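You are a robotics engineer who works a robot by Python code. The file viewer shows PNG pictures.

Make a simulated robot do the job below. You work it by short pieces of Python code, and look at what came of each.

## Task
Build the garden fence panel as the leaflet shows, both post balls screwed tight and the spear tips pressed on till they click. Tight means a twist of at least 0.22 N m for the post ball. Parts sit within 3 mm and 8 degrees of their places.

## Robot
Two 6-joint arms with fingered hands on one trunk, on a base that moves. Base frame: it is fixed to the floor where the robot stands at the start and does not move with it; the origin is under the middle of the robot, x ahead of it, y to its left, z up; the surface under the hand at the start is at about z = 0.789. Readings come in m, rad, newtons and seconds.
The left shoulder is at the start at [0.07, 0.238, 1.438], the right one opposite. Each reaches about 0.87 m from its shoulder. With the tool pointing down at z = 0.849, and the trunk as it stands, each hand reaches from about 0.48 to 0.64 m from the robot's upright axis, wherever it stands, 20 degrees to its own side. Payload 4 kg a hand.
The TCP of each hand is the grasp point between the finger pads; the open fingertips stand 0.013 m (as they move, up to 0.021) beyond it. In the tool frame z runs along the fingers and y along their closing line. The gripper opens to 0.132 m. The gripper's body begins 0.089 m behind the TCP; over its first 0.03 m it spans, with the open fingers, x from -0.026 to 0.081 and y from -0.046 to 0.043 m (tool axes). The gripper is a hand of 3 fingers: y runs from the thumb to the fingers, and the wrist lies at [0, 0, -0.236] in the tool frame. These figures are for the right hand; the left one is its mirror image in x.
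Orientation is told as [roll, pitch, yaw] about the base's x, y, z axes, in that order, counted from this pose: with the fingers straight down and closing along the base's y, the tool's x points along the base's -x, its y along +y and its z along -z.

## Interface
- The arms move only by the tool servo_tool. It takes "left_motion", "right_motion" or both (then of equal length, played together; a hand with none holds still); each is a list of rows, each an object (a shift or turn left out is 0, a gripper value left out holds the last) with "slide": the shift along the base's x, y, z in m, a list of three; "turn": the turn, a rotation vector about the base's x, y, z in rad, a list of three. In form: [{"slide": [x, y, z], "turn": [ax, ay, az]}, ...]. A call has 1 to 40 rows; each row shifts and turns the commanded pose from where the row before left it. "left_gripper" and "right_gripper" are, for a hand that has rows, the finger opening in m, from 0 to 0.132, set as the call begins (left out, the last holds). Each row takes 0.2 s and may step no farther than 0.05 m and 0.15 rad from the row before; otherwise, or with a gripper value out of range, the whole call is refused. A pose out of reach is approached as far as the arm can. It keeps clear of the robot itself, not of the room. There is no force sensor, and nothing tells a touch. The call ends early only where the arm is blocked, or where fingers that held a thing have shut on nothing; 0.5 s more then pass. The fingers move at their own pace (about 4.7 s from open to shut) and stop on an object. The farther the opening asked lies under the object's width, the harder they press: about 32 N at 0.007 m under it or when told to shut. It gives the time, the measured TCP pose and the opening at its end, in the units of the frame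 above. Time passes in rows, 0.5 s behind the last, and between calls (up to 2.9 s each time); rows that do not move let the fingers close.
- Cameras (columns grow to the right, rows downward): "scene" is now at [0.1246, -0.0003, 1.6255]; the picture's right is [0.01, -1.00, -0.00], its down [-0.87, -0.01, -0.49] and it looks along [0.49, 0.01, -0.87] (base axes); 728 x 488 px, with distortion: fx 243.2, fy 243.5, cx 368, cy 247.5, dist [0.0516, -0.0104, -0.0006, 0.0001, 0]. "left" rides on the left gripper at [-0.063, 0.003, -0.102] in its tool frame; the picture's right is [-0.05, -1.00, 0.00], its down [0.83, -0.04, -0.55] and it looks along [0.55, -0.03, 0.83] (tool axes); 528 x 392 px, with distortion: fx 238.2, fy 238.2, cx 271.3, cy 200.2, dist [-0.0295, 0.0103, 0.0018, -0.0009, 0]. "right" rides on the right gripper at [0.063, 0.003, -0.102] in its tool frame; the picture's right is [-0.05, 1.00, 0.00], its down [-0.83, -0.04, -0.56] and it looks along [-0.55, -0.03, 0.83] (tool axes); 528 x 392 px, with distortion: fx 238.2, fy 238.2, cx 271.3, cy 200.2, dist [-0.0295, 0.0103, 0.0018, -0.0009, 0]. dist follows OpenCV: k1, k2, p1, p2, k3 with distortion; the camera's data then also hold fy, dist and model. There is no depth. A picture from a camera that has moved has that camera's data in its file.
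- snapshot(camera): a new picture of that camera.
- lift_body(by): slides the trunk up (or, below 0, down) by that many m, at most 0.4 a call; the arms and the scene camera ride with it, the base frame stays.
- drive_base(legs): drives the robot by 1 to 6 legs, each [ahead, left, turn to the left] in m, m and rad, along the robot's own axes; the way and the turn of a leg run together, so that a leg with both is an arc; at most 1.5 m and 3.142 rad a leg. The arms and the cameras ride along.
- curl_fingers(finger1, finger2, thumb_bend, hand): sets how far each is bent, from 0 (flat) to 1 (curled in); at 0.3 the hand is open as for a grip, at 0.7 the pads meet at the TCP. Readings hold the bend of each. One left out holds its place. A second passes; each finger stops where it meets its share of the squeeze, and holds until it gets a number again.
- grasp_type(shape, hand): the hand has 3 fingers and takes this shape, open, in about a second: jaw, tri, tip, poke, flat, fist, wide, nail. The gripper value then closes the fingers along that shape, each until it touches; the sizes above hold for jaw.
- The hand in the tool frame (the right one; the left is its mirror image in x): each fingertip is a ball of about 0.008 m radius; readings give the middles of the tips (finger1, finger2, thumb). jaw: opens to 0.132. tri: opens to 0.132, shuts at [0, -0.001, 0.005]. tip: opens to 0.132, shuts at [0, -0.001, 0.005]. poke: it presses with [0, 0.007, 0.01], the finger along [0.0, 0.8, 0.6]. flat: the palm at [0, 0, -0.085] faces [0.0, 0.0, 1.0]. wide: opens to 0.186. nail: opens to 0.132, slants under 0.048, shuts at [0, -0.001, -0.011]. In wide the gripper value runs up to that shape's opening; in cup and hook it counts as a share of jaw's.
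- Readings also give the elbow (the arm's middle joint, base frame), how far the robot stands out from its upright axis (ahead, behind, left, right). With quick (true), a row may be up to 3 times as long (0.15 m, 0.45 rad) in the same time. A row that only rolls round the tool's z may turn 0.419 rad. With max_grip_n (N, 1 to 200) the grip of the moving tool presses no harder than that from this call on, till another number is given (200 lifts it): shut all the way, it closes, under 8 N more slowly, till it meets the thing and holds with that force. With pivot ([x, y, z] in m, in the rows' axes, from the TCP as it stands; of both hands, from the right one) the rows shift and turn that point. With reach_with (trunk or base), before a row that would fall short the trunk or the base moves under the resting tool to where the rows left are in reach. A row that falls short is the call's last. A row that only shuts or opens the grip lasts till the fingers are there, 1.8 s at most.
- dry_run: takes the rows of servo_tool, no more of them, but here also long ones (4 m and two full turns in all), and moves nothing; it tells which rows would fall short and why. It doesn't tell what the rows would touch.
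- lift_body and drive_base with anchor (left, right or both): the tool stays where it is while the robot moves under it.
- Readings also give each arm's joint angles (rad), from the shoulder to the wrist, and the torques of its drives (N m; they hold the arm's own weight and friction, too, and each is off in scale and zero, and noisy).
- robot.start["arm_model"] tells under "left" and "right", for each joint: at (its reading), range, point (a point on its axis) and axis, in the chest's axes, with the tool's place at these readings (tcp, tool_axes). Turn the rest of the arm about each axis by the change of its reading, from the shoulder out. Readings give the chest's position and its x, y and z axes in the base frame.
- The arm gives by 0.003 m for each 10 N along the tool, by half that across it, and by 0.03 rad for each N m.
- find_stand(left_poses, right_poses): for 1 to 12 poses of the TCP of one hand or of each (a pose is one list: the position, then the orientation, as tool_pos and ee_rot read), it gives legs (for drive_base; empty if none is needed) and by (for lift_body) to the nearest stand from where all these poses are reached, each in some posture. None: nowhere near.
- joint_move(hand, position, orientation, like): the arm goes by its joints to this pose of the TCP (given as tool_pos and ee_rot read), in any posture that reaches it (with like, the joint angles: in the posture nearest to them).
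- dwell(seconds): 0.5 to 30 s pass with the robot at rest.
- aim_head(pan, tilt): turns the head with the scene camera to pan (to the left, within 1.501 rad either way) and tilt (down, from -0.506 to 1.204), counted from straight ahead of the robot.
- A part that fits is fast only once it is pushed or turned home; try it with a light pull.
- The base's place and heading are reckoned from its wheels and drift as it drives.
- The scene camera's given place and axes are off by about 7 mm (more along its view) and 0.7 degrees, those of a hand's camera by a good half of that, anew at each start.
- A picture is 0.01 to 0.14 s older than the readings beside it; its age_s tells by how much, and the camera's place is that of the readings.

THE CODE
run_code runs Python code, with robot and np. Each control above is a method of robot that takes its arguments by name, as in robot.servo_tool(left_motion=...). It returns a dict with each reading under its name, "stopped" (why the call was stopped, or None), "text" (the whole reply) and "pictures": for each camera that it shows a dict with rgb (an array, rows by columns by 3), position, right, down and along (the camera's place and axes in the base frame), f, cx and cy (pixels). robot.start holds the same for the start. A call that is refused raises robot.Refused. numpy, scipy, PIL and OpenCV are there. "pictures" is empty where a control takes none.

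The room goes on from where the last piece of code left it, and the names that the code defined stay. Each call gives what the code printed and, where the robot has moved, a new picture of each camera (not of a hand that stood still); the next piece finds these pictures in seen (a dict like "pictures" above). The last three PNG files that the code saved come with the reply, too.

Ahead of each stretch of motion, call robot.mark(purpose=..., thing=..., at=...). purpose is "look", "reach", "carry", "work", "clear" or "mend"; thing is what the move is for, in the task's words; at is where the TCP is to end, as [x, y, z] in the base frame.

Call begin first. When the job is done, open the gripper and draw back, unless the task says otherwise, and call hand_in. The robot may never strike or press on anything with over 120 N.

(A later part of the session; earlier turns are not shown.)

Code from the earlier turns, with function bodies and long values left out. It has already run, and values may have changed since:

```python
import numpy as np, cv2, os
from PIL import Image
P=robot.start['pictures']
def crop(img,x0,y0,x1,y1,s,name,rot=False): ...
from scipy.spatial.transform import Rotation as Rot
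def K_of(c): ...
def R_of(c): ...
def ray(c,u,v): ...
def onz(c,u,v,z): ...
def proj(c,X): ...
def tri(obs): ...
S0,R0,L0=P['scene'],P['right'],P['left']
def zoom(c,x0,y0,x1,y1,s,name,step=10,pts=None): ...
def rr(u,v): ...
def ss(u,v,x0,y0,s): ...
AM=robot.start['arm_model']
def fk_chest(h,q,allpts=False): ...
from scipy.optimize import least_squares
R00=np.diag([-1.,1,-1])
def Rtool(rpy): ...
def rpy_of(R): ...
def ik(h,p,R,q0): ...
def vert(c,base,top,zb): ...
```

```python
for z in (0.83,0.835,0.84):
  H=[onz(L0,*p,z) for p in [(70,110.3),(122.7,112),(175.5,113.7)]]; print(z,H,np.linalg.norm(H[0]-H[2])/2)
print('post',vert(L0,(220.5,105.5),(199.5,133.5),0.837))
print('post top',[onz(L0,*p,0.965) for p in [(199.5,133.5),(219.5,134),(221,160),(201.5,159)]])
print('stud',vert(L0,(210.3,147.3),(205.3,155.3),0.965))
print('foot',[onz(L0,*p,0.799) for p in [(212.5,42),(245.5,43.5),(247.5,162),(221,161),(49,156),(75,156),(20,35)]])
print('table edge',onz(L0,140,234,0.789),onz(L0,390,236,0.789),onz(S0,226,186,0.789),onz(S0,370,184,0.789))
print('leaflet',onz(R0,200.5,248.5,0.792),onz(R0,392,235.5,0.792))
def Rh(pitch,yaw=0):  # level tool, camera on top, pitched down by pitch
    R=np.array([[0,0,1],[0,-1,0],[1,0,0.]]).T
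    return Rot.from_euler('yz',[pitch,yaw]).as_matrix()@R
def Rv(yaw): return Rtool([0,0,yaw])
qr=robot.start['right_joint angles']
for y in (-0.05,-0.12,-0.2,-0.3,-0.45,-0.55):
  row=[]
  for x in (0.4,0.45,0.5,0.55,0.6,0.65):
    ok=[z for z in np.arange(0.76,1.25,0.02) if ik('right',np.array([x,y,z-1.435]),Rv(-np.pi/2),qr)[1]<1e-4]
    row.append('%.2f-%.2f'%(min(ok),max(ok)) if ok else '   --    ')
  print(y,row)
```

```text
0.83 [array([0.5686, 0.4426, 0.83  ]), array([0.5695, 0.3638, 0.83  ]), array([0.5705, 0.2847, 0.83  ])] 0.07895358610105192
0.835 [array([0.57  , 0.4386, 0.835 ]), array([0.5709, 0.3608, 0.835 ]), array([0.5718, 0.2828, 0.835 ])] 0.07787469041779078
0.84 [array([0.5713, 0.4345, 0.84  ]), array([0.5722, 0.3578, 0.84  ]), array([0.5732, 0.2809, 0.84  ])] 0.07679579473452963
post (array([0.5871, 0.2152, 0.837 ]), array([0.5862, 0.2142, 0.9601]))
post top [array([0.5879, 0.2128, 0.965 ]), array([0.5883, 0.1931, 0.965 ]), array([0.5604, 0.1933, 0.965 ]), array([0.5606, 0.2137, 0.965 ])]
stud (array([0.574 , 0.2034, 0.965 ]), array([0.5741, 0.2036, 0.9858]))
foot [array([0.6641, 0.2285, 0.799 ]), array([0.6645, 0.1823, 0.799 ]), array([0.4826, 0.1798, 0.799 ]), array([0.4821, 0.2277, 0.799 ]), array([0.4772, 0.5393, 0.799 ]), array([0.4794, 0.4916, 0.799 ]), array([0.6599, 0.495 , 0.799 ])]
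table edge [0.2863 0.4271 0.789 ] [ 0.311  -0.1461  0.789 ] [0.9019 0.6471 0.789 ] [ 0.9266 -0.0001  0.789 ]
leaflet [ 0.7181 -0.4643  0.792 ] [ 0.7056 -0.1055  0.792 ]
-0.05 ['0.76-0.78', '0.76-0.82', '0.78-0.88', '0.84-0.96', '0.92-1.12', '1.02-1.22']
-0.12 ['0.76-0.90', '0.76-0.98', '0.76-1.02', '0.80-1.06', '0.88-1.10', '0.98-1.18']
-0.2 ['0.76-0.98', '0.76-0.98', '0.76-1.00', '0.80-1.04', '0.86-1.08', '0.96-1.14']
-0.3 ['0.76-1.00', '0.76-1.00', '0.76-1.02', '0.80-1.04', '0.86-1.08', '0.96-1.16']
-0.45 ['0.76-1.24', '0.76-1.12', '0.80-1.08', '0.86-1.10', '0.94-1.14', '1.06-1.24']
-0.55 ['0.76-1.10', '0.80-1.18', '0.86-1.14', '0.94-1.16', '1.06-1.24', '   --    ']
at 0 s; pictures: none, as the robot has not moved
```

```python
for cz,q6 in ((1.488,0.4),(1.436,0.3),(1.16,-0.6)):
  print('chest',cz)
  for p in [(0.57,-0.27,0.97),(0.657,-0.27,0.952),(0.657,-0.33,0.952),(0.657,-0.39,0.952),(0.657,-0.27,1.01),(0.657,-0.39,1.01),(0.657,-0.27,1.09),(0.57,-0.27,1.09),(0.57,-0.2,1.02),(0.57,-0.2,0.97)]:
    q,e=ik('right',np.array(p)-[0,0,cz],Rh(np.radians(10)),[0.2,0.1,0,1,0,q6,1.6]); print(p,q.round(2),round(e,4))
for p in [(205,345),(240,352),(275,350),(465,343),(575,355),(660,357)]: print(onz(S0,*p,0.0))
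print(onz(S0,668,357,0.8),onz(S0,566,174,0.8),onz(S0,197,190,0.8),onz(S0,140,330,0.8))
```

```text
chest 1.488
(0.57, -0.27, 0.97) [-0.11  0.07  0.    1.25 -0.02  0.25  1.66] 0.0
(0.657, -0.27, 0.952) [ 0.24  0.06  0.    0.76 -0.06  0.39  1.68] 0.0
(0.657, -0.33, 0.952) [ 0.28  0.16  0.    0.69 -0.17  0.44  1.87] 0.0
(0.657, -0.39, 0.952) [ 0.36  0.25  0.    0.51 -0.25  0.55  2.  ] 0.0
(0.657, -0.27, 1.01) [ 0.11  0.07  0.    1.15 -0.15  0.13  1.78] 0.0
(0.657, -0.39, 1.01) [ 0.16  0.3   0.    1.01 -0.4   0.26  2.25] 0.0
(0.657, -0.27, 1.09) [ 0.04  0.09  0.    1.49  0.14 -0.14  1.52] 0.0
(0.57, -0.27, 1.09) [-0.23  0.11  0.    1.77 -0.04 -0.14  1.73] 0.0
(0.57, -0.2, 1.02) [-0.18 -0.1   0.    1.49 -0.    0.08  1.47] 0.0
(0.57, -0.2, 0.97) [-0.11 -0.08  0.    1.25  0.02  0.25  1.47] 0.0
chest 1.436
(0.57, -0.27, 0.97) [-0.18  0.09  0.    1.5   0.    0.07  1.66] 0.0
(0.657, -0.27, 0.952) [ 0.12  0.07  0.    1.12 -0.13  0.16  1.76] 0.0
(0.657, -0.33, 0.952) [ 0.14  0.19  0.    1.07 -0.3   0.2   2.04] 0.0
(0.657, -0.39, 0.952) [ 0.18  0.3   0.    0.97 -0.38  0.28  2.21] 0.0
(0.657, -0.27, 1.01) [ 0.06  0.08  0.    1.39  0.36 -0.05  1.29] 0.0
(0.657, -0.39, 1.01) [ 0.09  0.35  0.    1.27 -1.02  0.11  2.93] 0.0
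(0.657, -0.27, 1.09) [ 0.03  0.1   0.    1.67  0.07 -0.31  1.6 ] 0.0
(0.57, -0.27, 1.09) [-0.24  0.14  0.    1.94 -0.03 -0.3   1.74] 0.0
(0.57, -0.2, 1.02) [-0.22 -0.12  0.    1.7   0.06 -0.08  1.39] 0.0
(0.57, -0.2, 0.97) [-0.18 -0.1   0.    1.5  -0.01  0.07  1.48] 0.0
chest 1.16
(0.57, -0.27, 0.97) [-0.09  0.26  0.    2.31  0.03 -0.83  1.81] 0.0
(0.657, -0.27, 0.952) [ 0.14  0.15  0.    1.99  0.07 -0.73  1.66] 0.0
(0.657, -0.33, 0.952) [ 0.12  0.41  0.    1.95  0.19 -0.67  1.81] 0.0
(0.657, -0.39, 0.952) [ 0.1   0.65  0.    1.88  0.32 -0.55  1.93] 0.0
(0.657, -0.27, 1.01) [ 0.24  0.17  0.    2.07  0.09 -0.91  1.67] 0.0
(0.657, -0.39, 1.01) [ 0.17  0.73  0.    1.96  0.37 -0.69  1.98] 0.0
(0.657, -0.27, 1.09) [ 0.43  0.19  0.    2.13  0.11 -1.16  1.68] 0.0
(0.57, -0.27, 1.09) [ 0.24  0.34  0.    2.44  0.14 -1.26  1.84] 0.0
(0.57, -0.2, 1.02) [ 0.02 -0.33  0.    2.38 -0.08 -1.    1.28] 0.0
(0.57, -0.2, 0.97) [-0.09 -0.29  0.    2.31 -0.03 -0.82  1.31] 0.0
[ 0.3389  1.0025 -0.    ]
[0.2985 0.7809 0.    ]
[0.309  0.5728 0.    ]
[ 0.362  -0.5985  0.    ]
[ 0.3127 -1.2316  0.    ]
[ 0.3162 -1.7088 -0.    ]
[ 0.2225 -0.8908  0.8   ] [ 0.9742 -0.8819  0.8   ] [0.8652 0.7544 0.8   ] [0.2791 0.7247 0.8   ]
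at 0 s; pictures: none, as the robot has not moved
```

```python
from scipy.spatial.transform import Slerp
LOG=[]   # (tag, readings, pictures)
last=dict(robot.start)
def keep(tag,r):
    global last
    last=r; LOG.append((tag,r)); return r
keep('start',robot.start)
def cur(h,r=None):
    r=r or last
    return np.array(r[h+'_tool_pos'],float),Rtool(r[h+'_ee_rot'])
def show(r=None,h='right'):
    r=r or last
    print('t',r['t'],'stopped:',r['stopped'],'| pos',r[h+'_tool_pos'],'rot',r[h+'_ee_rot'],'w',r[h+'_width'],'| q',r[h+'_joint angles'],'| tq',r[h+'_joint torques'],'| base',r['robot x, y, heading'],'chest',r['chest position'])
def ease(n,a=0.25):
    t=(np.arange(n)+0.5)/n
    v=np.minimum(1,np.minimum(t,1-t)/a+0.15); return np.r_[0,np.cumsum(v)/v.sum()]
def rows_of(ps,Rs):
    return [{'slide':(ps[i+1]-ps[i]).tolist(),'turn':Rot.from_matrix(Rs[i+1]@Rs[i].T).as_rotvec().tolist()} for i in range(len(ps)-1)]
def rows_fn(f,n,a=0.25):
    PR=[f(s) for s in ease(n,a)]; return rows_of([x[0] for x in PR],[x[1] for x in PR])
def blend(Ra,Rb,s): return Rot.from_rotvec(s*Rot.from_matrix(Rb@Ra.T).as_rotvec()).as_matrix()@Ra
pr,Rr=cur('right'); pl,Rl=cur('left')
DZ=0.23
pr1=np.array([0.565,-0.272,0.985+DZ]); pl1=np.array([0.52,0.06,1.10+DZ])
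Rr1=Rh(np.radians(10)); Rl1=Rot.from_euler('yz',[-85,-40],degrees=True).as_matrix()@R00
def fr(s):
    R=Rot.from_euler('zy',[-np.pi*s,-np.radians(80)*s]).as_matrix()@blend(Rr,R00,s)
    w=(1-s)*(pr-0.236*Rr[:,2])+s*(pr1-0.236*Rr1[:,2]); return w+0.236*R[:,2],R
def fl(s):
    R=blend(Rl,Rl1,s)
    w=(1-s)*(pl-0.236*Rl[:,2])+s*(pl1-0.236*Rl1[:,2]); return w+0.236*R[:,2],R
print(fr(1),Rr1)
rm=rows_fn(fr,30,0.2); lm=rows_fn(fl,30,0.2)
print(max(np.linalg.norm(r['turn']) for r in rm))
d=robot.dry_run(right_motion=rm,left_motion=lm); print(d['text'])
```

```text
(array([ 0.565, -0.272,  1.215]), array([[ 0.1736,  0.    ,  0.9848],
       [ 0.    , -1.    , -0.    ],
       [ 0.9848,  0.    , -0.1736]])) [[ 0.1736  0.      0.9848]
 [ 0.     -1.      0.    ]
 [ 0.9848  0.     -0.1736]]
0.13392212696516836
left hand would fall short: row 10, 11, 12, 13, 14, 15, 16, 17, 18, 19, 20, 21, 22, 23, 24, 25, 26, 27, 28, 29, 30 (row 10: the arm would meet the robot's body; short by 0.007 m and 0.07 rad; the last pose is in reach with the trunk moved by -0.2 m; with reach_with the robot looks for a place from which the rows are in reach)
left fingertips at the last pose, as now bent (base frame): [[0.571, 0.113, 1.344], [0.569, 0.115, 1.32], [0.474, 0.0, 1.332]]
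right fingertips at the last pose, as now bent (base frame): [[0.572, -0.345, 1.227], [0.568, -0.345, 1.204], [0.568, -0.196, 1.216]]
at 0 s; pictures: scene
```

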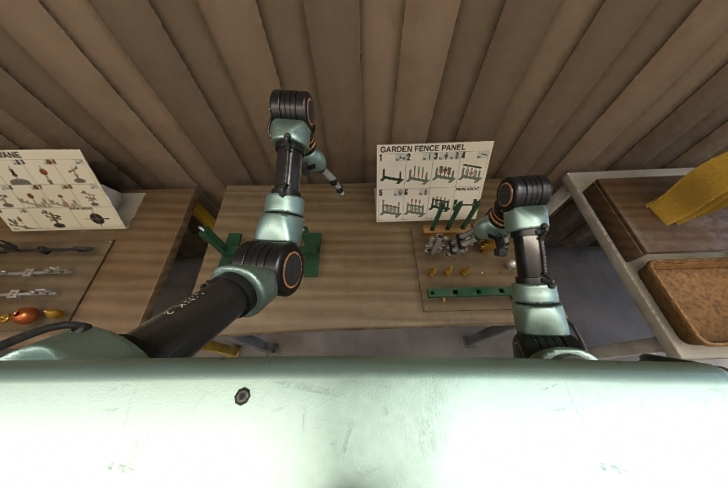

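```python
Rl1=Rot.from_euler('yz',[-85,-48],degrees=True).as_matrix()@R00
pl1=np.array([0.40,0.27,1.12+DZ])+0.236*Rl1[:,2]; print(pl1)
lm=rows_fn(fl,30,0.2)
d=robot.dry_run(right_motion=rm,left_motion=lm); print(d['text'])
if 'short' not in d['text']:
    robot.mark(purpose='reach',thing='first bar',at=[0.565,-0.272,0.985])
    show(keep('turn',robot.servo_tool(right_motion=rm,left_motion=lm,right_gripper=0.04)))
    print(last['pictures'].keys())
    show(h='left')
```

```text
[0.5573 0.0953 1.3294]
every row is in reach
left fingertips at the last pose, as now bent (base frame): [[0.615, 0.141, 1.344], [0.614, 0.142, 1.32], [0.503, 0.042, 1.332]]
right fingertips at the last pose, as now bent (base frame): [[0.572, -0.345, 1.227], [0.568, -0.345, 1.204], [0.568, -0.196, 1.216]]
t 7.2 stopped: None | pos [0.5636, -0.2706, 1.2161] rot [-0.012, 1.397, 3.135] w 0.0396 | q [-0.178, 0.257, 0.0, 2.288, 0.007, -0.71, 1.822] | tq [4.28, 3.43, 0.6, 6.73, -0.08, 0.83, -0.03] | base [-0.0016, -0.0028, 0.001] chest [0.0025, 0.0003, 1.4373]
dict_keys([])
t 7.2 stopped: None | pos [0.5563, 0.0955, 1.333] rot [0.01, -1.489, -0.846] w 0.132 | q [0.215, 0.211, 0.0, 2.213, 1.061, -1.08, 1.093] | tq [9.7, 3.14, -2.15, 7.56, 0.4, 0.78, 0.23] | base [-0.0016, -0.0028, 0.001] chest [0.0025, 0.0003, 1.4373]
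at 7 s; pictures: scene, right, left
```

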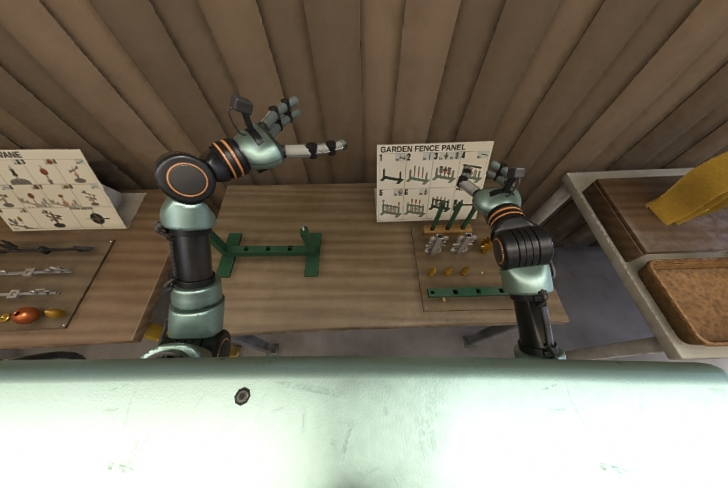

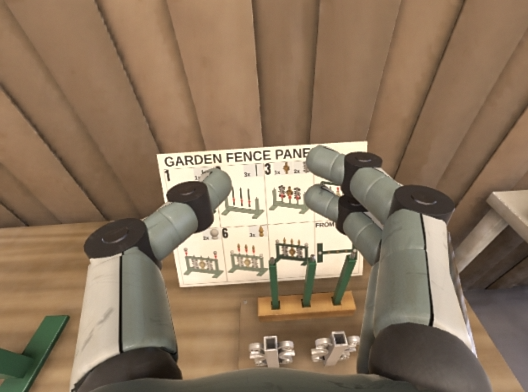

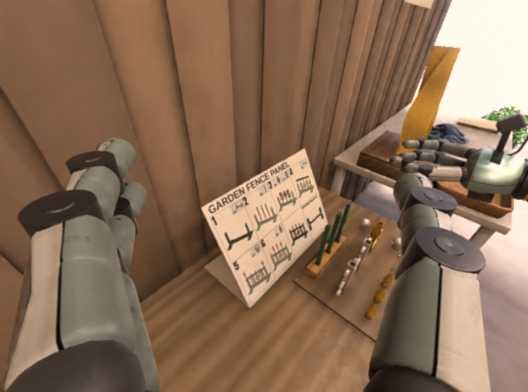

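```python
V={'0':dict(P)}; RD={'0':robot.start}
def store(tag):
    V[tag]=dict(seen); RD[tag]=last
store('1')
zoom(V['1']['right'],150,135,380,385,5,'a.png')
zoom(V['1']['left'],290,100,528,330,5,'b.png')
def mount(tag,h):
    p,R=cur(h,RD[tag]); c=V[tag][h]
    return R.T@(c['position']-p), Rot.from_matrix(R.T@R_of(c)).as_rotvec()
for t in '01':
    for h in ('right','left'): print(t,h,mount(t,h))
show(keep('lower',robot.lift_body(by=-DZ)))
```

```text
0 right (array([ 0.0623,  0.0037, -0.101 ]), array([-0.4499, -0.4768,  1.5713]))
0 left (array([-0.0626,  0.0019, -0.1035]), array([-0.453 ,  0.4734, -1.5718]))
1 right (array([ 0.0615,  0.0041, -0.1008]), array([-0.4525, -0.4771,  1.571 ]))
1 left (array([-0.0621,  0.0026, -0.1006]), array([-0.4532,  0.4782, -1.572 ]))
t 10.3 stopped: None | pos [0.5641, -0.2708, 0.9861] rot [-0.012, 1.397, 3.135] w 0.0396 | q [-0.176, 0.251, 0.0, 2.29, 0.007, -0.716, 1.819] | tq [4.94, 3.55, 0.79, 7.17, -0.08, 0.89, 0.01] | base [-0.0016, -0.0028, 0.001] chest [0.0031, -0.0, 1.2076]
at 10 s; pictures: scene, right, left, a.png, b.png
```

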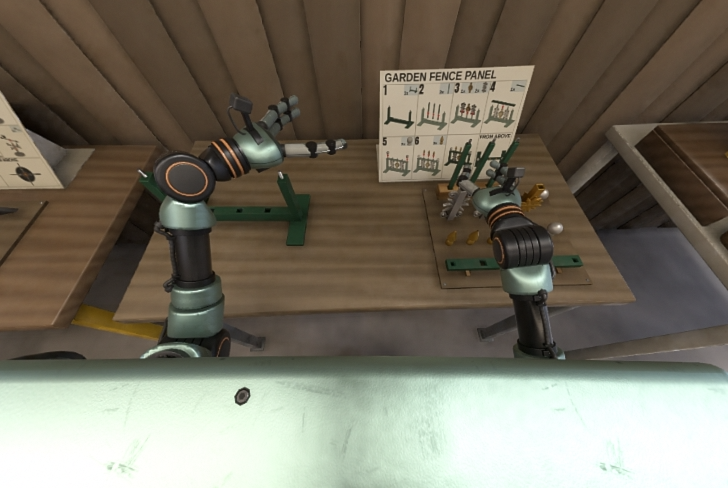

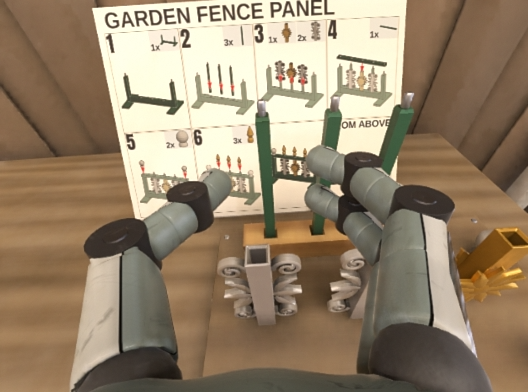

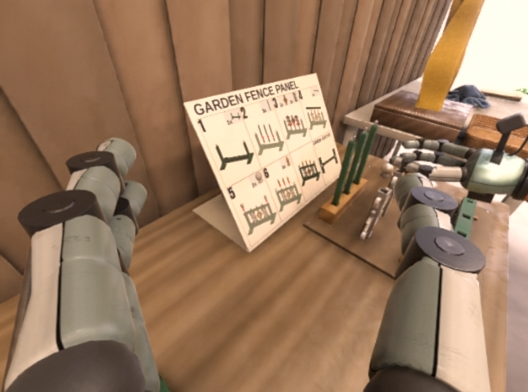

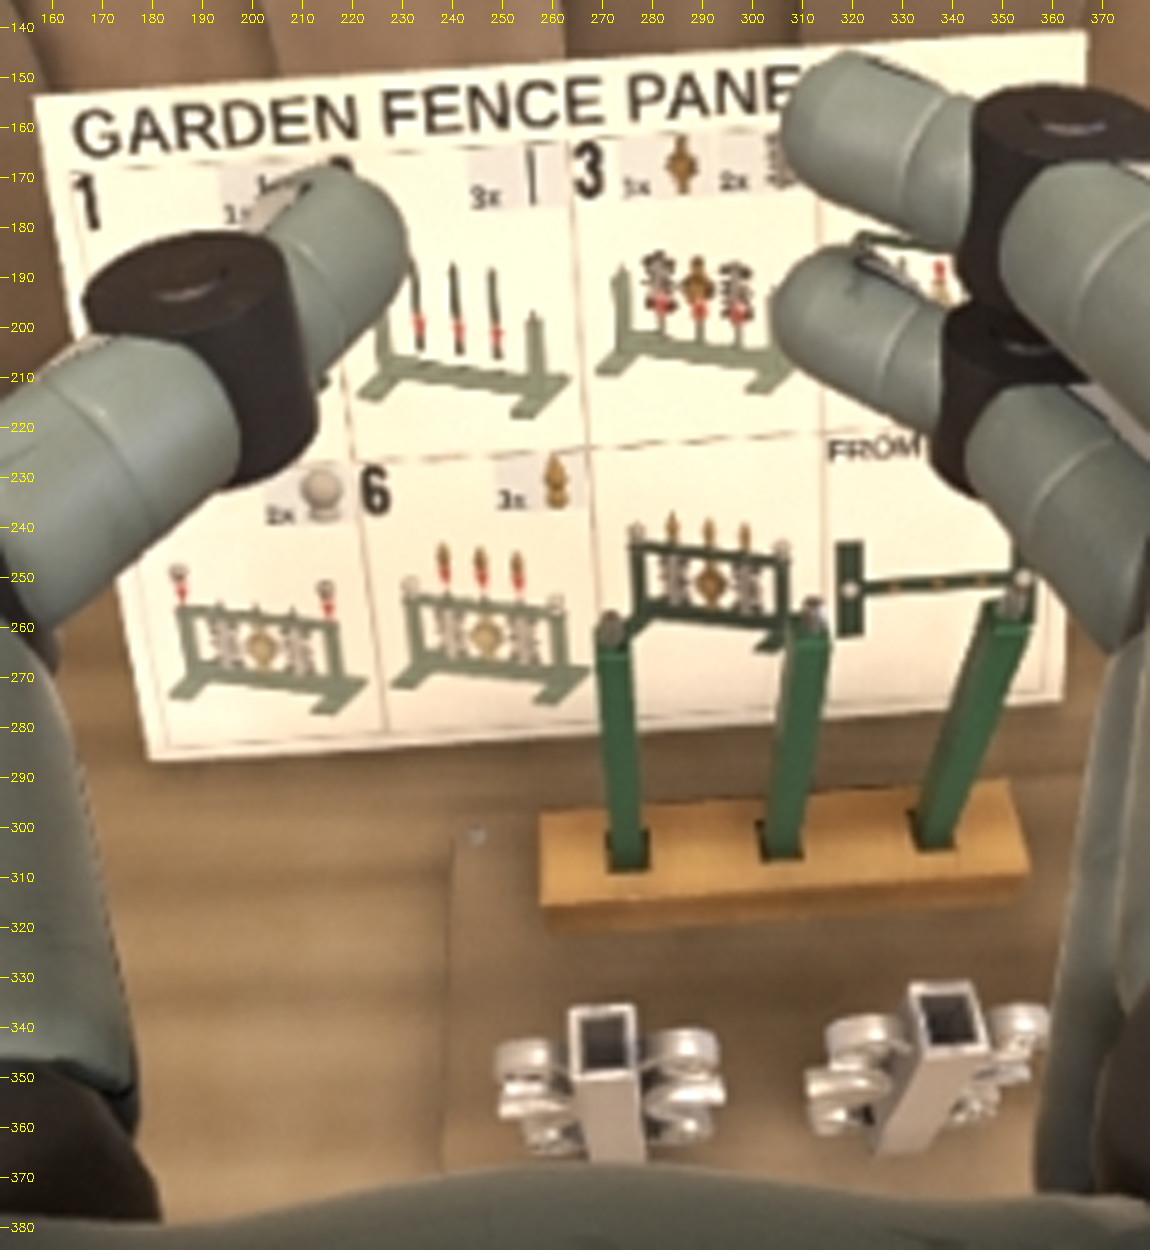

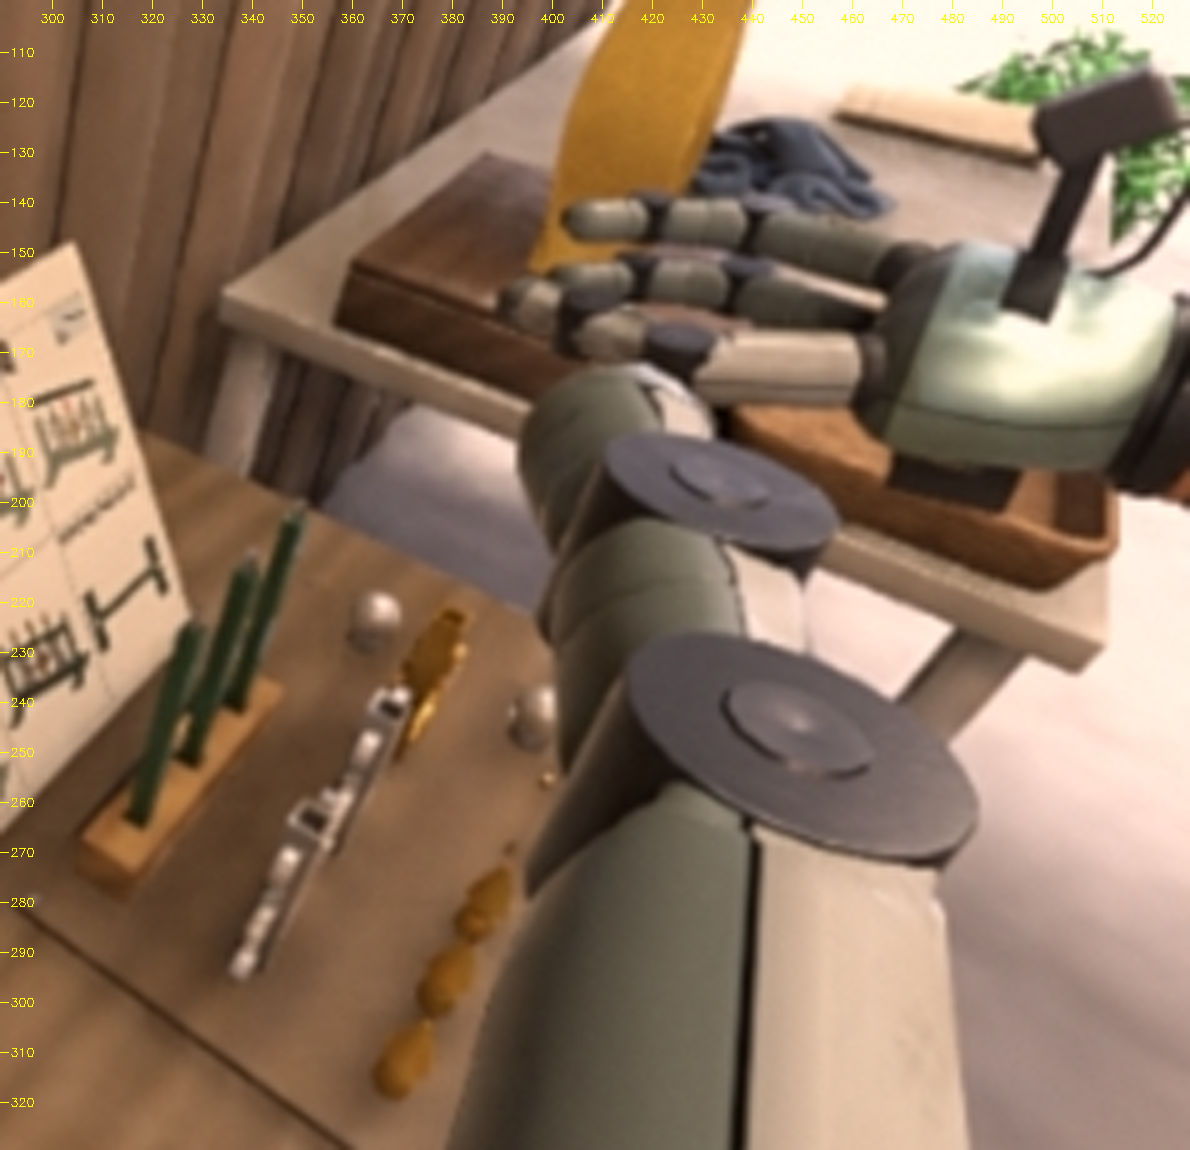

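```python
store('2')
for t in '12':
    for h in ('right','left','scene'): print(t,h,V[t][h]['position'],V[t][h]['along'],V[t][h]['right'])
s=robot.snapshot(camera='right'); print(s['pictures']['right']['position'],s['pictures']['right']['along'],s.keys())
zoom(V['2']['right'],210,85,430,330,5,'a.png')
zoom(V['2']['right'],90,0,410,225,4,'b.png',20)
zoom(V['2']['left'],300,100,528,260,5,'c.png')
```

```text
1 right [ 0.475  -0.2753  1.2941] [ 0.7226  0.0344 -0.6904] [-0.0035 -0.9986 -0.0533]
1 left [0.4944 0.1678 1.4031] [ 0.5029 -0.6002 -0.622 ] [-0.7381 -0.6726  0.0522]
1 scene [0.1227 0.0006 1.6257] [ 0.4893  0.0055 -0.8721] [ 0.011  -0.9999 -0.0001]
2 right [ 0.474  -0.2746  1.0656] [ 0.7223  0.0338 -0.6907] [-0.0044 -0.9986 -0.0535]
2 left [0.4954 0.1693 1.1742] [ 0.5046 -0.5991 -0.6217] [-0.7378 -0.6731  0.0499]
2 scene [0.123  0.0006 1.3947] [ 0.4887  0.0055 -0.8724] [ 0.011  -0.9999 -0.0002]
[ 0.474  -0.2746  1.0656] [ 0.7223  0.0338 -0.6907] dict_keys(['stopped', 'text', 'taken', 'pictures'])
at 10 s; pictures: a.png, b.png, c.png
```

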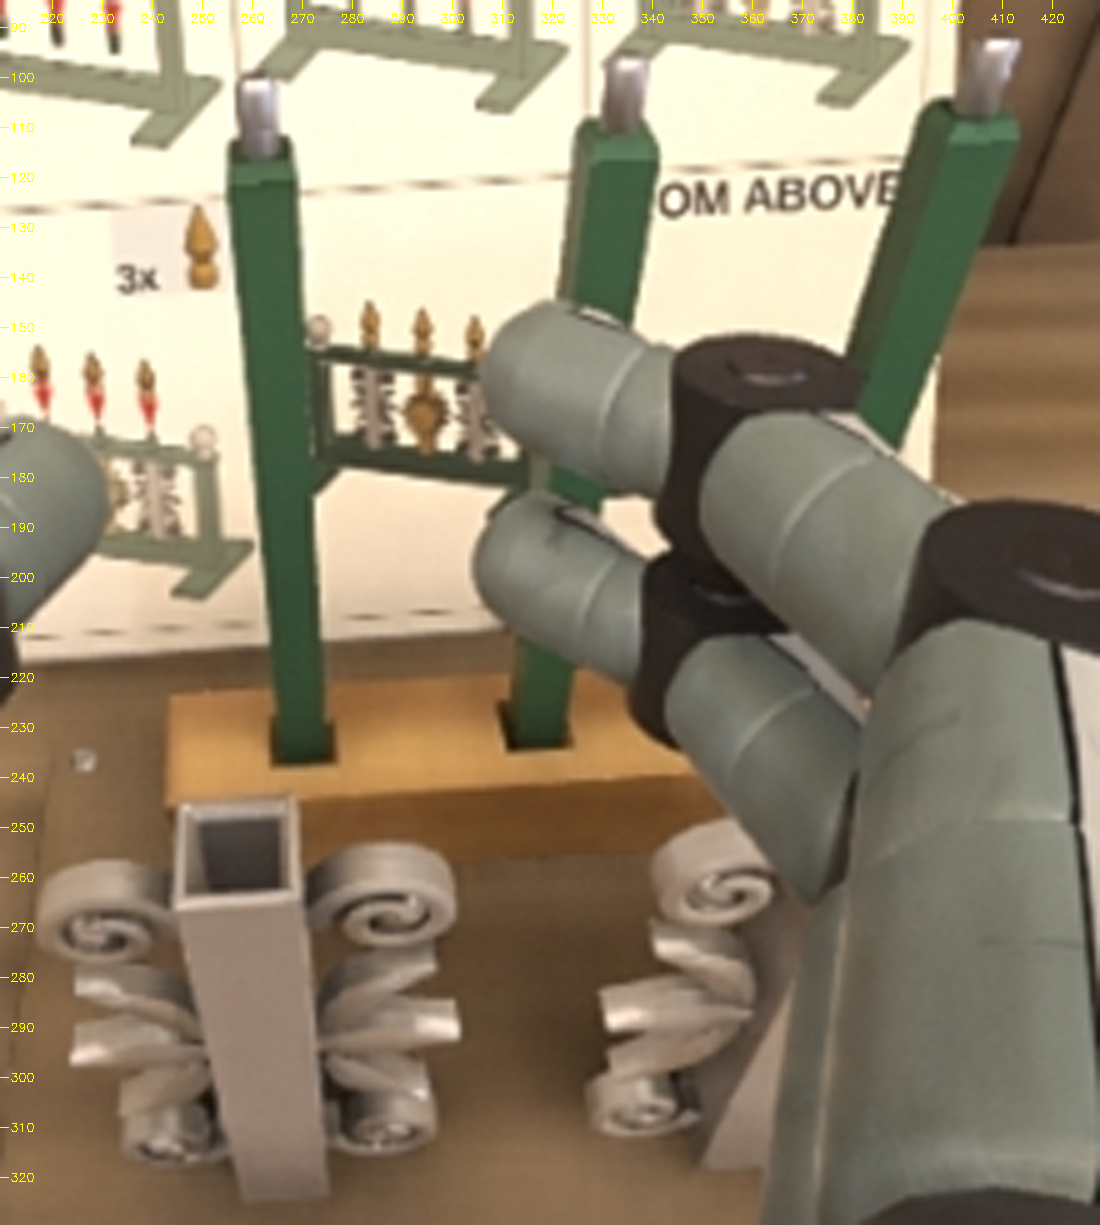

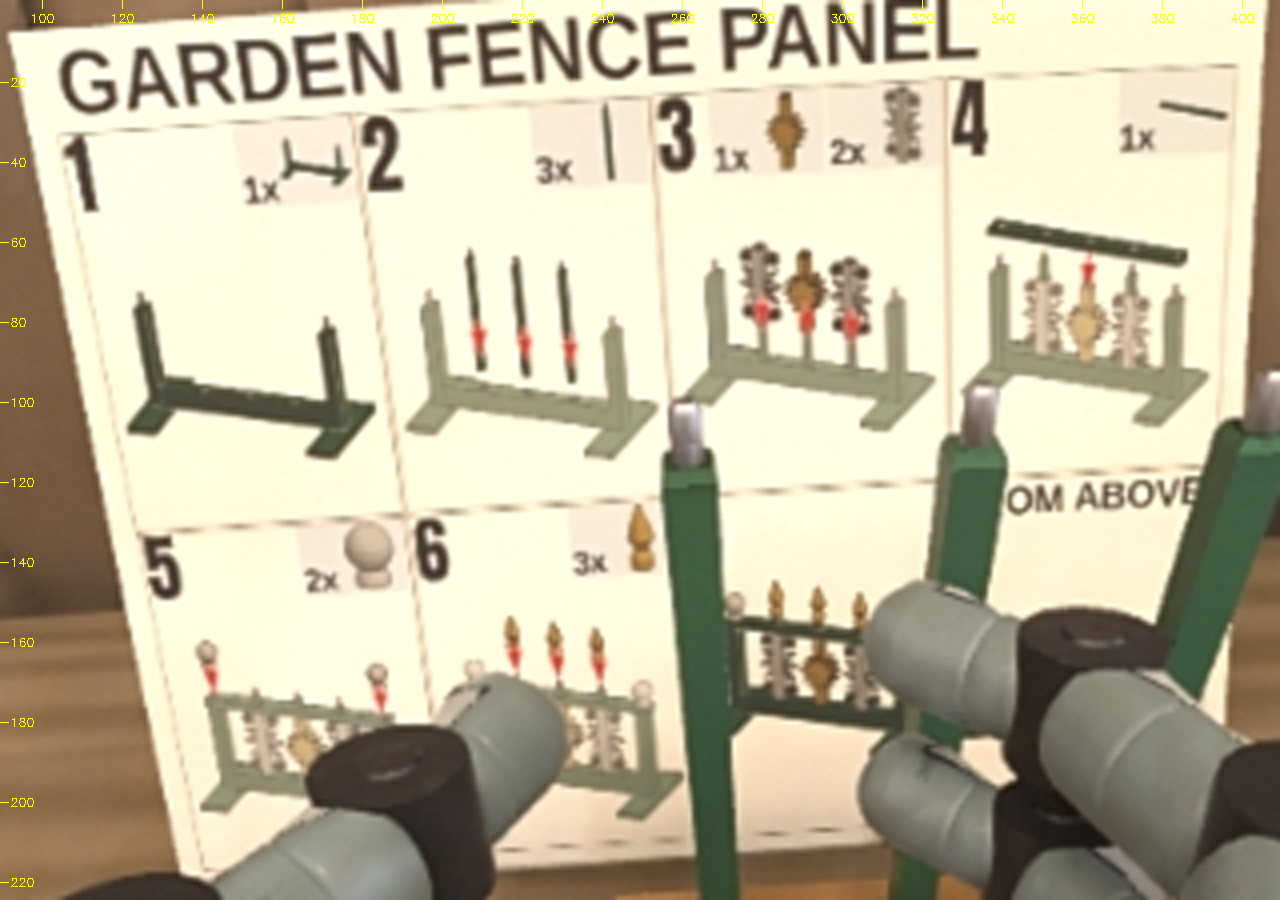

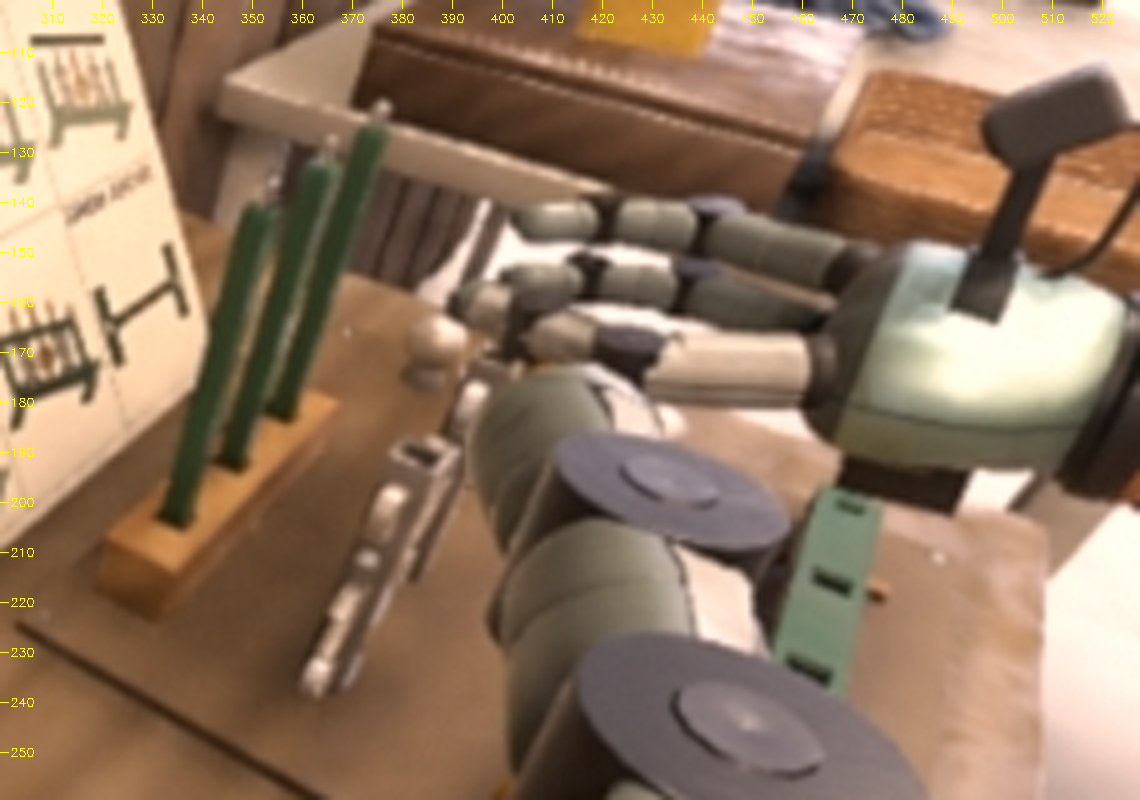

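```python
OBS=[]
def add(tag,box,d,cam='right'):
    for k,p in d.items(): OBS.append((tag,cam,k,np.array(ss(*p,*box))))
add('2',(210,85,5),dict(st1=(257,82),st2=(629,62),st3=(997,46),s1BL=(177,802),s1BR=(297,796),s1FR=(302,902),s1FL=(174,909),s1bL=(241,1201),s1bR=(329,1196),riv=(84,759),hoBL=(169,695),hoFL=(165,804),h1L=(272,768),h1R=(337,765),h2L=(507,751),h2R=(572,748)))
add('1',(150,135,5),dict(st1=(610,621),st2=(814,606),st3=(1017,592),s1BL=(569,1008),s1BR=(635,1005),s1FR=(638,1077),s1FL=(570,1081),s2BL=(908,985),s2BR=(971,981),s2FR=(988,1052),s2FL=(922,1056),riv=(477,835),hoBL=(540,812),hoFL=(540,905),hoBR=(1007,780),hoFR=(1030,870),h1L=(608,873),h1R=(650,871),h2L=(761,862),h2R=(803,859)))
add('0',(200,150,8),dict(s1FL=(1061,503),s1FR=(925,512),s1BR=(930,615),s1BL=(1055,608),s1bL=(925,116),s1bR=(829,121),s2FL=(362,557),s2FR=(225,565),s2BR=(246,664),s2BL=(372,657),riv=(1107,587),hoBL=(1012,680),hoFR=(93,610),hoBR=(131,740),h1L=(887,596),h1R=(808,601),h2L=(597,615),h2R=(518,620)))
add('0',(180,230,6),dict(st1=(872,607),st2=(541,624),st3=(216,640)))
# leaflet features by SIFT
sift=cv2.SIFT_create()
def feats(c):
    g=cv2.resize(cv2.cvtColor(c['rgb'],cv2.COLOR_RGB2GRAY),None,fx=3,fy=3,interpolation=cv2.INTER_CUBIC)
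    k,d=sift.detectAndCompute(g,None); return (np.array([x.pt for x in k])-0.25+0.5)/3-0.5,d
F={t:feats(V[t]['right']) for t in '012'}
bf=cv2.BFMatcher(); tracks={}
for t in '02':
    for a,b in bf.knnMatch(F['1'][1],F[t][1],k=2):
        if a.distance<0.75*b.distance:
            p1,p2=F['1'][0][a.queryIdx],F[t][0][a.trainIdx]
            X,e=tri([(V['1']['right'],*p1),(V[t]['right'],*p2)])
            if e[0]<0.005 and 0.69<X[0]<0.87 and 0.79<X[2]<1.05: tracks.setdefault(tuple(p1.round(1)),{'1':p1})[t]=p2
print(len(tracks),sum('0' in v for v in tracks.values()),sum(len(v)==3 for v in tracks.values()))
for i,v in enumerate(tracks.values()):
    for t,p in v.items(): OBS.append((t,'right','f%d'%i,p))
MR={'right':Rot.from_rotvec([-0.4515,-0.477,1.5712]).as_matrix(),'left':Rot.from_rotvec([-0.453,0.476,-1.572]).as_matrix()}
MT={'right':np.array([0.063,0.003,-0.102]),'left':np.array([-0.063,0.003,-0.102])}
def toolcam(c,h='right',cal=np.zeros(6)):
    R=MR[h]@Rot.from_rotvec(cal[3:]).as_matrix(); d=dict(c); d.update(position=MT[h]+MR[h]@cal[:3],right=R[:,0],down=R[:,1],along=R[:,2]); return d
def sphere_pts(c,X,r,n=24):
    v=X-c['position']; D=np.linalg.norm(v); v/=D; a=np.cross(v,[0.3,0.5,0.8]);a/=np.linalg.norm(a);b=np.cross(v,a)
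    rr_=r*np.sqrt(1-(r/D)**2); C=X-v*r*r/D
    return proj(c,[C+rr_*(a*np.cos(t)+b*np.sin(t)) for t in np.linspace(0,2*np.pi,n,endpoint=False)])
ft=(np.array(RD['1']['right_fingertips'])+np.array(RD['2']['right_fingertips']))/2
print(RD['1']['right_fingertips'],RD['2']['right_fingertips'])
tc=toolcam(V['2']['right'])
zoom(tc,190,135,350,225,8,'a.png',pts=np.vstack([sphere_pts(tc,x,0.008) for x in ft]))
```

```text
112 39 15
[[0.0119, 0.0268, 0.005], [-0.0125, 0.0276, 0.0052], [-0.0003, -0.0287, 0.0038]] [[0.0119, 0.0268, 0.005], [-0.0125, 0.0276, 0.0052], [-0.0003, -0.0287, 0.0038]]
at 10 s; pictures: a.png
```

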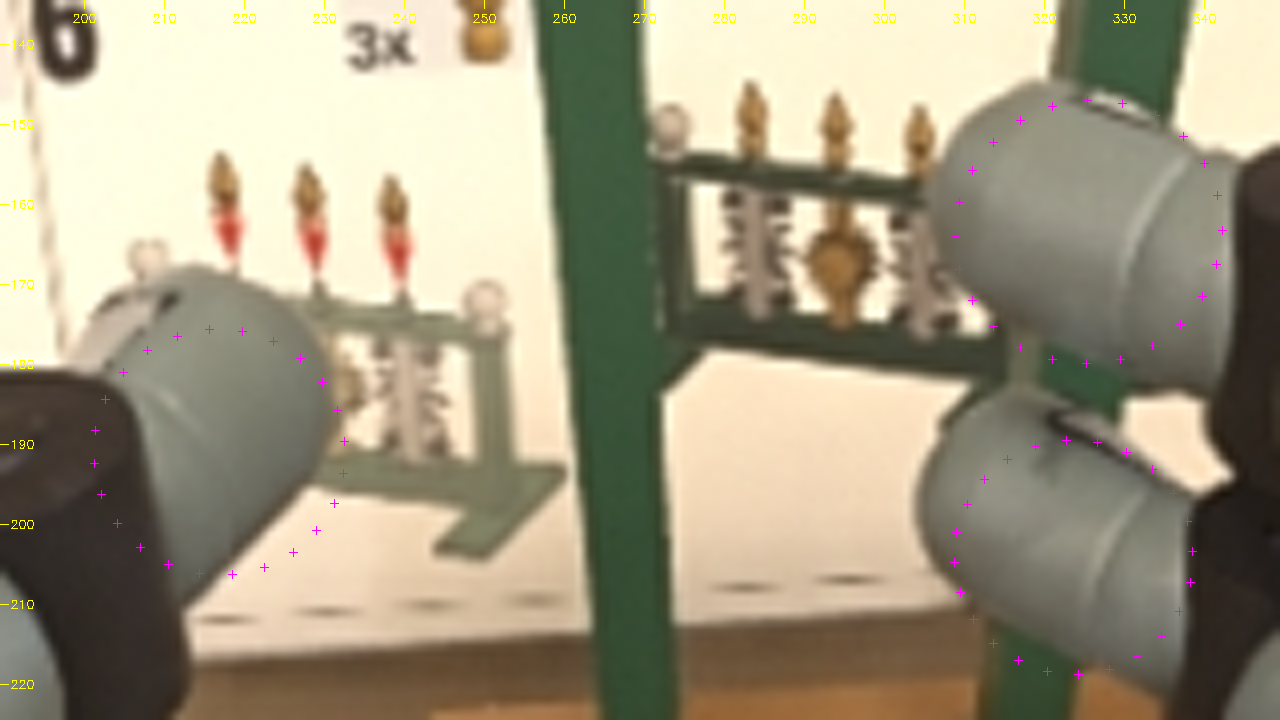

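```python
CAL={'right':np.zeros(6),'left':np.zeros(6),'scene':np.zeros(6)}
def adj(c,cal,dp=np.zeros(6)):
    R=R_of(c); d=dict(c); R2=Rot.from_rotvec(dp[3:]).as_matrix()@R@Rot.from_rotvec(cal[3:]).as_matrix()
    d.update(position=np.array(c['position'])+R@cal[:3]+dp[:3],right=R2[:,0],down=R2[:,1],along=R2[:,2]); return d
TIPOBS=[(ft[0],(322.6,160.3)),(ft[1],(319,199)),(ft[2],(215.5,184.5))]
from scipy.sparse import lil_matrix
def BA(OBS,extra=None,verbose=True):
    views=sorted({(t,c) for t,c,k,p in OBS}); cams=sorted({c for t,c in views})
    cnt={}
    for t,c,k,p in OBS: cnt.setdefault(k,[]).append((adj(V[t][c],CAL[c]),*p))
    names=[k for k in cnt if len(cnt[k])>1]; ix={k:i for i,k in enumerate(names)}
    X0=np.array([tri(cnt[k])[0] for k in names])
    by={v:[(ix[k],p) for t,c,k,p in OBS if (t,c)==v and k in ix] for v in views}
    nc,nv=len(cams),len(views)
    def un(x): return x[:6*nc].reshape(-1,6),x[6*nc:6*(nc+nv)].reshape(-1,6),x[6*(nc+nv):].reshape(-1,3)
    def f(x):
        cal,dp,X=un(x); r=[]
        for j,v in enumerate(views):
            c=adj(V[v[0]][v[1]],cal[cams.index(v[1])],dp[j])
            r.append(((proj(c,X[[i for i,p in by[v]]])-np.array([p for i,p in by[v]]))/0.35).ravel())
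            r.append(dp[j]/np.r_[[0.0008]*3,[0.0012]*3])
        for j in range(nc): r.append(cal[j]/np.r_[[0.004]*3,[0.008]*3]/(2 if cams[j]=='scene' else 1))
        if 'right' in cams:
            tc=toolcam(V['2']['right'],'right',cal[cams.index('right')])
            r.append(((proj(tc,[a for a,b in TIPOBS])-np.array([b for a,b in TIPOBS]))/[1.0,2.0]).ravel())
        return np.concatenate(r)
    s=least_squares(f,np.r_[np.ravel([CAL[c] for c in cams]),np.zeros(6*nv),X0.ravel()],loss='soft_l1',f_scale=2,x_scale=0.001,max_nfev=30)
    cal,dp,X=un(s.x)
    cov=np.linalg.pinv(s.jac.T@s.jac)
    if verbose:
        print('rms',np.sqrt(np.mean(s.fun**2)),'median',np.median(abs(s.fun)))
        for j,c in enumerate(cams): print(c,cal[j],'+-',np.sqrt(np.diag(cov))[6*j:6*j+6])
        for j,v in enumerate(views): print(v,dp[j])
    return dict(zip(cams,cal)),dict(zip(views,dp)),dict(zip(names,X))
cal,dps,XX=BA(OBS)
for k,v in XX.items():
    if k[0]!='f': print(k,v)
```

```text
rms 0.4326639891380802 median 0.10604943767824743
right [ 0.0002  0.0013  0.0001 -0.0099  0.0099 -0.0053] +- [0.0004 0.0006 0.0015 0.0012 0.0012 0.0049]
('0', 'right') [ 0.0001 -0.0001  0.0001 -0.0003  0.0017  0.0004]
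('1', 'right') [-0.0003 -0.0001  0.0021  0.0004 -0.0009 -0.0002]
('2', 'right') [ 0.001   0.0003 -0.0048 -0.0001  0.001  -0.0002]
st1 [ 0.6685 -0.2642  0.9832]
st2 [ 0.672  -0.3256  0.9825]
st3 [ 0.6749 -0.3875  0.9821]
s1BL [ 0.5868 -0.2473  0.9003]
s1BR [ 0.5868 -0.2667  0.9009]
s1FR [ 0.5684 -0.2676  0.8994]
s1FL [ 0.5677 -0.2481  0.8996]
s1bL [ 0.5674 -0.2476  0.773 ]
s1bR [ 0.5681 -0.2672  0.7723]
riv [ 0.695  -0.1957  0.7698]
hoBL [ 0.6879 -0.2268  0.8076]
hoFL [ 0.6495 -0.2289  0.8106]
h1L [ 0.6625 -0.2555  0.807 ]
h1R [ 0.6627 -0.2725  0.8073]
h2L [ 0.6655 -0.3173  0.8066]
h2R [ 0.6662 -0.3344  0.8062]
s2BL [ 0.5906 -0.3501  0.9013]
s2BR [ 0.5913 -0.3693  0.901 ]
s2FR [ 0.5722 -0.3699  0.9008]
s2FL [ 0.5715 -0.35    0.9011]
hoBR [ 0.6959 -0.4228  0.8075]
hoFR [ 0.66   -0.4246  0.8048]
at 10 s; pictures: none, as the robot has not moved
```

```python
# dense leaflet correspondences: rectify each view to the leaflet plane and track patches
LP=np.array([v for k,v in XX.items() if k[0]=='f']); c0=np.median(LP,0)
for _ in range(3):
    n=np.linalg.svd(LP-LP.mean(0))[2][2]; dd=(LP-LP.mean(0))@n; LP=LP[abs(dd)<2*dd.std()]
c0=LP.mean(0); n*=-np.sign(n[0]); ex=np.cross([0,0,1],n); ex/=np.linalg.norm(ex); ey=np.cross(ex,n); print(c0,n,ex,ey,dd.std())
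gu,gv=np.meshgrid(np.arange(-0.25,0.22,0.0005),np.arange(-0.17,0.2,0.0005))
G=c0+gu[...,None]*ex+gv[...,None]*ey
def fastproj(c,X):
    Xc=(X-c['position'])@R_of(c); x=Xc[...,0]/Xc[...,2]; y=Xc[...,1]/Xc[...,2]; k1,k2,p1,p2,k3=c['dist']; r2=x*x+y*y; q=1+k1*r2+k2*r2*r2
    return np.stack([c['f']*(x*q+2*p1*x*y+p2*(r2+2*x*x))+c['cx'],c['fy']*(y*q+p1*(r2+2*y*y)+2*p2*x*y)+c['cy']],-1)
def proj(c,X): return fastproj(c,np.atleast_2d(np.array(X,float)))
def rect(c,G):
    m=fastproj(c,G).astype(np.float32); return cv2.remap(c['rgb'],m[...,0],m[...,1],cv2.INTER_CUBIC),m
vs=[('2','right'),('1','right'),('0','right'),('1','left'),('2','left'),('0','scene'),('2','scene')]
RC={v:rect(adj(V[v[0]][v[1]],cal['right'],dps[v]) if v[1]=='right' else V[v[0]][v[1]],G) for v in vs}
ref=cv2.cvtColor(RC[vs[0]][0],cv2.COLOR_RGB2GRAY)
pts=cv2.goodFeaturesToTrack(cv2.GaussianBlur(ref,(0,0),3),150,0.02,30,blockSize=25)[:,0].astype(int)
OBS2=[o for o in OBS if o[2][0]!='f']; W=28;SR=45; nn={v:0 for v in vs}
for i,(u,v_) in enumerate(pts):
    if min(u,v_)<W+SR or u+W+SR>=ref.shape[1] or v_+W+SR>=ref.shape[0]: continue
    p0=RC[vs[0]][1][v_,u]
    if not ((p0[1]>12 and p0[1]<85 and 112<p0[0]<392) or (135<p0[0]<245 and 12<p0[1]<160)): continue
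    got=[]
    for v in vs[1:]:
        g=cv2.cvtColor(RC[v][0],cv2.COLOR_RGB2GRAY); sg={'right':2,'left':3,'scene':4}[v[1]]
        T=cv2.GaussianBlur(ref,(0,0),sg)[v_-W:v_+W+1,u-W:u+W+1]
        m=cv2.matchTemplate(g[v_-W-SR:v_+W+SR+1,u-W-SR:u+W+SR+1],T,cv2.TM_CCOEFF_NORMED)
        _,mx,_,l=cv2.minMaxLoc(m)
        if mx>0.93 and 0<l[0]<2*SR and 0<l[1]<2*SR: got.append((v[0],v[1],'f%d'%i,RC[v][1][v_+l[1]-SR,u+l[0]-SR].astype(float))); nn[v]+=1
    if len(got)>1: OBS2+=got+[('2','right','f%d'%i,p0.astype(float))]
print(nn)
OBS=OBS2
add('2',(300,100,5),dict(st1=(273,178),st2=(333,139),st3=(383,104),s1BL=(390,456),s1FL=(431,474),s1FR=(445,448),s1BR=(404,434),riv=(46,615),hoBL=(97,542),hoFL=(164,577),hoFR=(338,404),hoBR=(303,387)),'left')
add('1',(290,100,5),dict(st2=(252,550),st3=(300,501),riv=(34,901),hoBL=(76,846),hoFL=(121,868),hoFR=(283,690)),'left')
add('0',(0,0,2.5),dict(riv=(1272,109)),'left')
OBS=[o for o in OBS if not(o[1]=='left' and o[2]=='hoBR')]
cal,dps,XX=BA(OBS)
for k,v in XX.items():
    if k[0]!='f': print(k,v)
```

```text
[ 0.8235 -0.2105  0.9132] [-0.8666 -0.0374  0.4976] [ 0.0431 -0.9991  0.    ] [-0.4971 -0.0214 -0.8674] 0.00113016635899396
{('2', 'right'): 0, ('1', 'right'): 36, ('0', 'right'): 7, ('1', 'left'): 50, ('2', 'left'): 56, ('0', 'scene'): 52, ('2', 'scene'): 54}
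rms 1.683231248675454 median 0.16080126533570446
left [ 0.0025  0.0032  0.0033 -0.0037  0.0012  0.0007] +- [0.0022 0.0018 0.0013 0.0025 0.0031 0.003 ]
right [ 0.0001  0.002  -0.0039 -0.0098  0.0104 -0.0052] +- [0.0003 0.0005 0.001  0.0011 0.0013 0.0035]
scene [ 0.0089 -0.0001 -0.0046 -0.0003  0.0089  0.0056] +- [0.0043 0.0044 0.003  0.005  0.0044 0.0044]
('0', 'left') [ 0.0003  0.0002 -0.0001  0.0003 -0.0003  0.0002]
('0', 'right') [ 0.      0.0004  0.0009 -0.0002 -0.0001  0.0006]
('0', 'scene') [-0.0001 -0.     -0.     -0.0001  0.0002 -0.    ]
('1', 'left') [ 0.0001  0.0005 -0.0002  0.0007 -0.0003  0.0003]
('1', 'right') [-0.0003 -0.0003  0.      0.0004  0.0003 -0.0002]
('2', 'left') [-0.0005 -0.0007 -0.0003 -0.0003  0.0003 -0.0007]
('2', 'right') [ 0.0003 -0.0001 -0.0002 -0.0001 -0.0001 -0.0004]
('2', 'scene') [ 0.     -0.      0.0001  0.0001 -0.0002 -0.    ]
st1 [ 0.659  -0.265   0.9923]
st2 [ 0.6622 -0.3246  0.9918]
st3 [ 0.665  -0.3847  0.9913]
s1BL [ 0.5793 -0.2487  0.9123]
s1BR [ 0.5801 -0.2674  0.9119]
s1FR [ 0.5623 -0.2682  0.9105]
s1FL [ 0.5614 -0.2493  0.9109]
s1bL [ 0.5624 -0.2485  0.7836]
s1bR [ 0.5607 -0.2682  0.7903]
riv [ 0.6825 -0.1993  0.7886]
hoBL [ 0.6794 -0.2281  0.8194]
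hoFL [ 0.6448 -0.2298  0.8187]
h1L [ 0.6526 -0.2567  0.8223]
h1R [ 0.6527 -0.2731  0.8226]
h2L [ 0.6554 -0.3164  0.822 ]
h2R [ 0.6561 -0.333   0.8216]
s2BL [ 0.5833 -0.3483  0.9129]
s2BR [ 0.5839 -0.3669  0.9127]
s2FR [ 0.5654 -0.3674  0.9124]
s2FL [ 0.5647 -0.3482  0.9127]
hoBR [ 0.6848 -0.4184  0.8229]
hoFR [ 0.6489 -0.4197  0.8218]
at 10 s; pictures: none, as the robot has not moved
```

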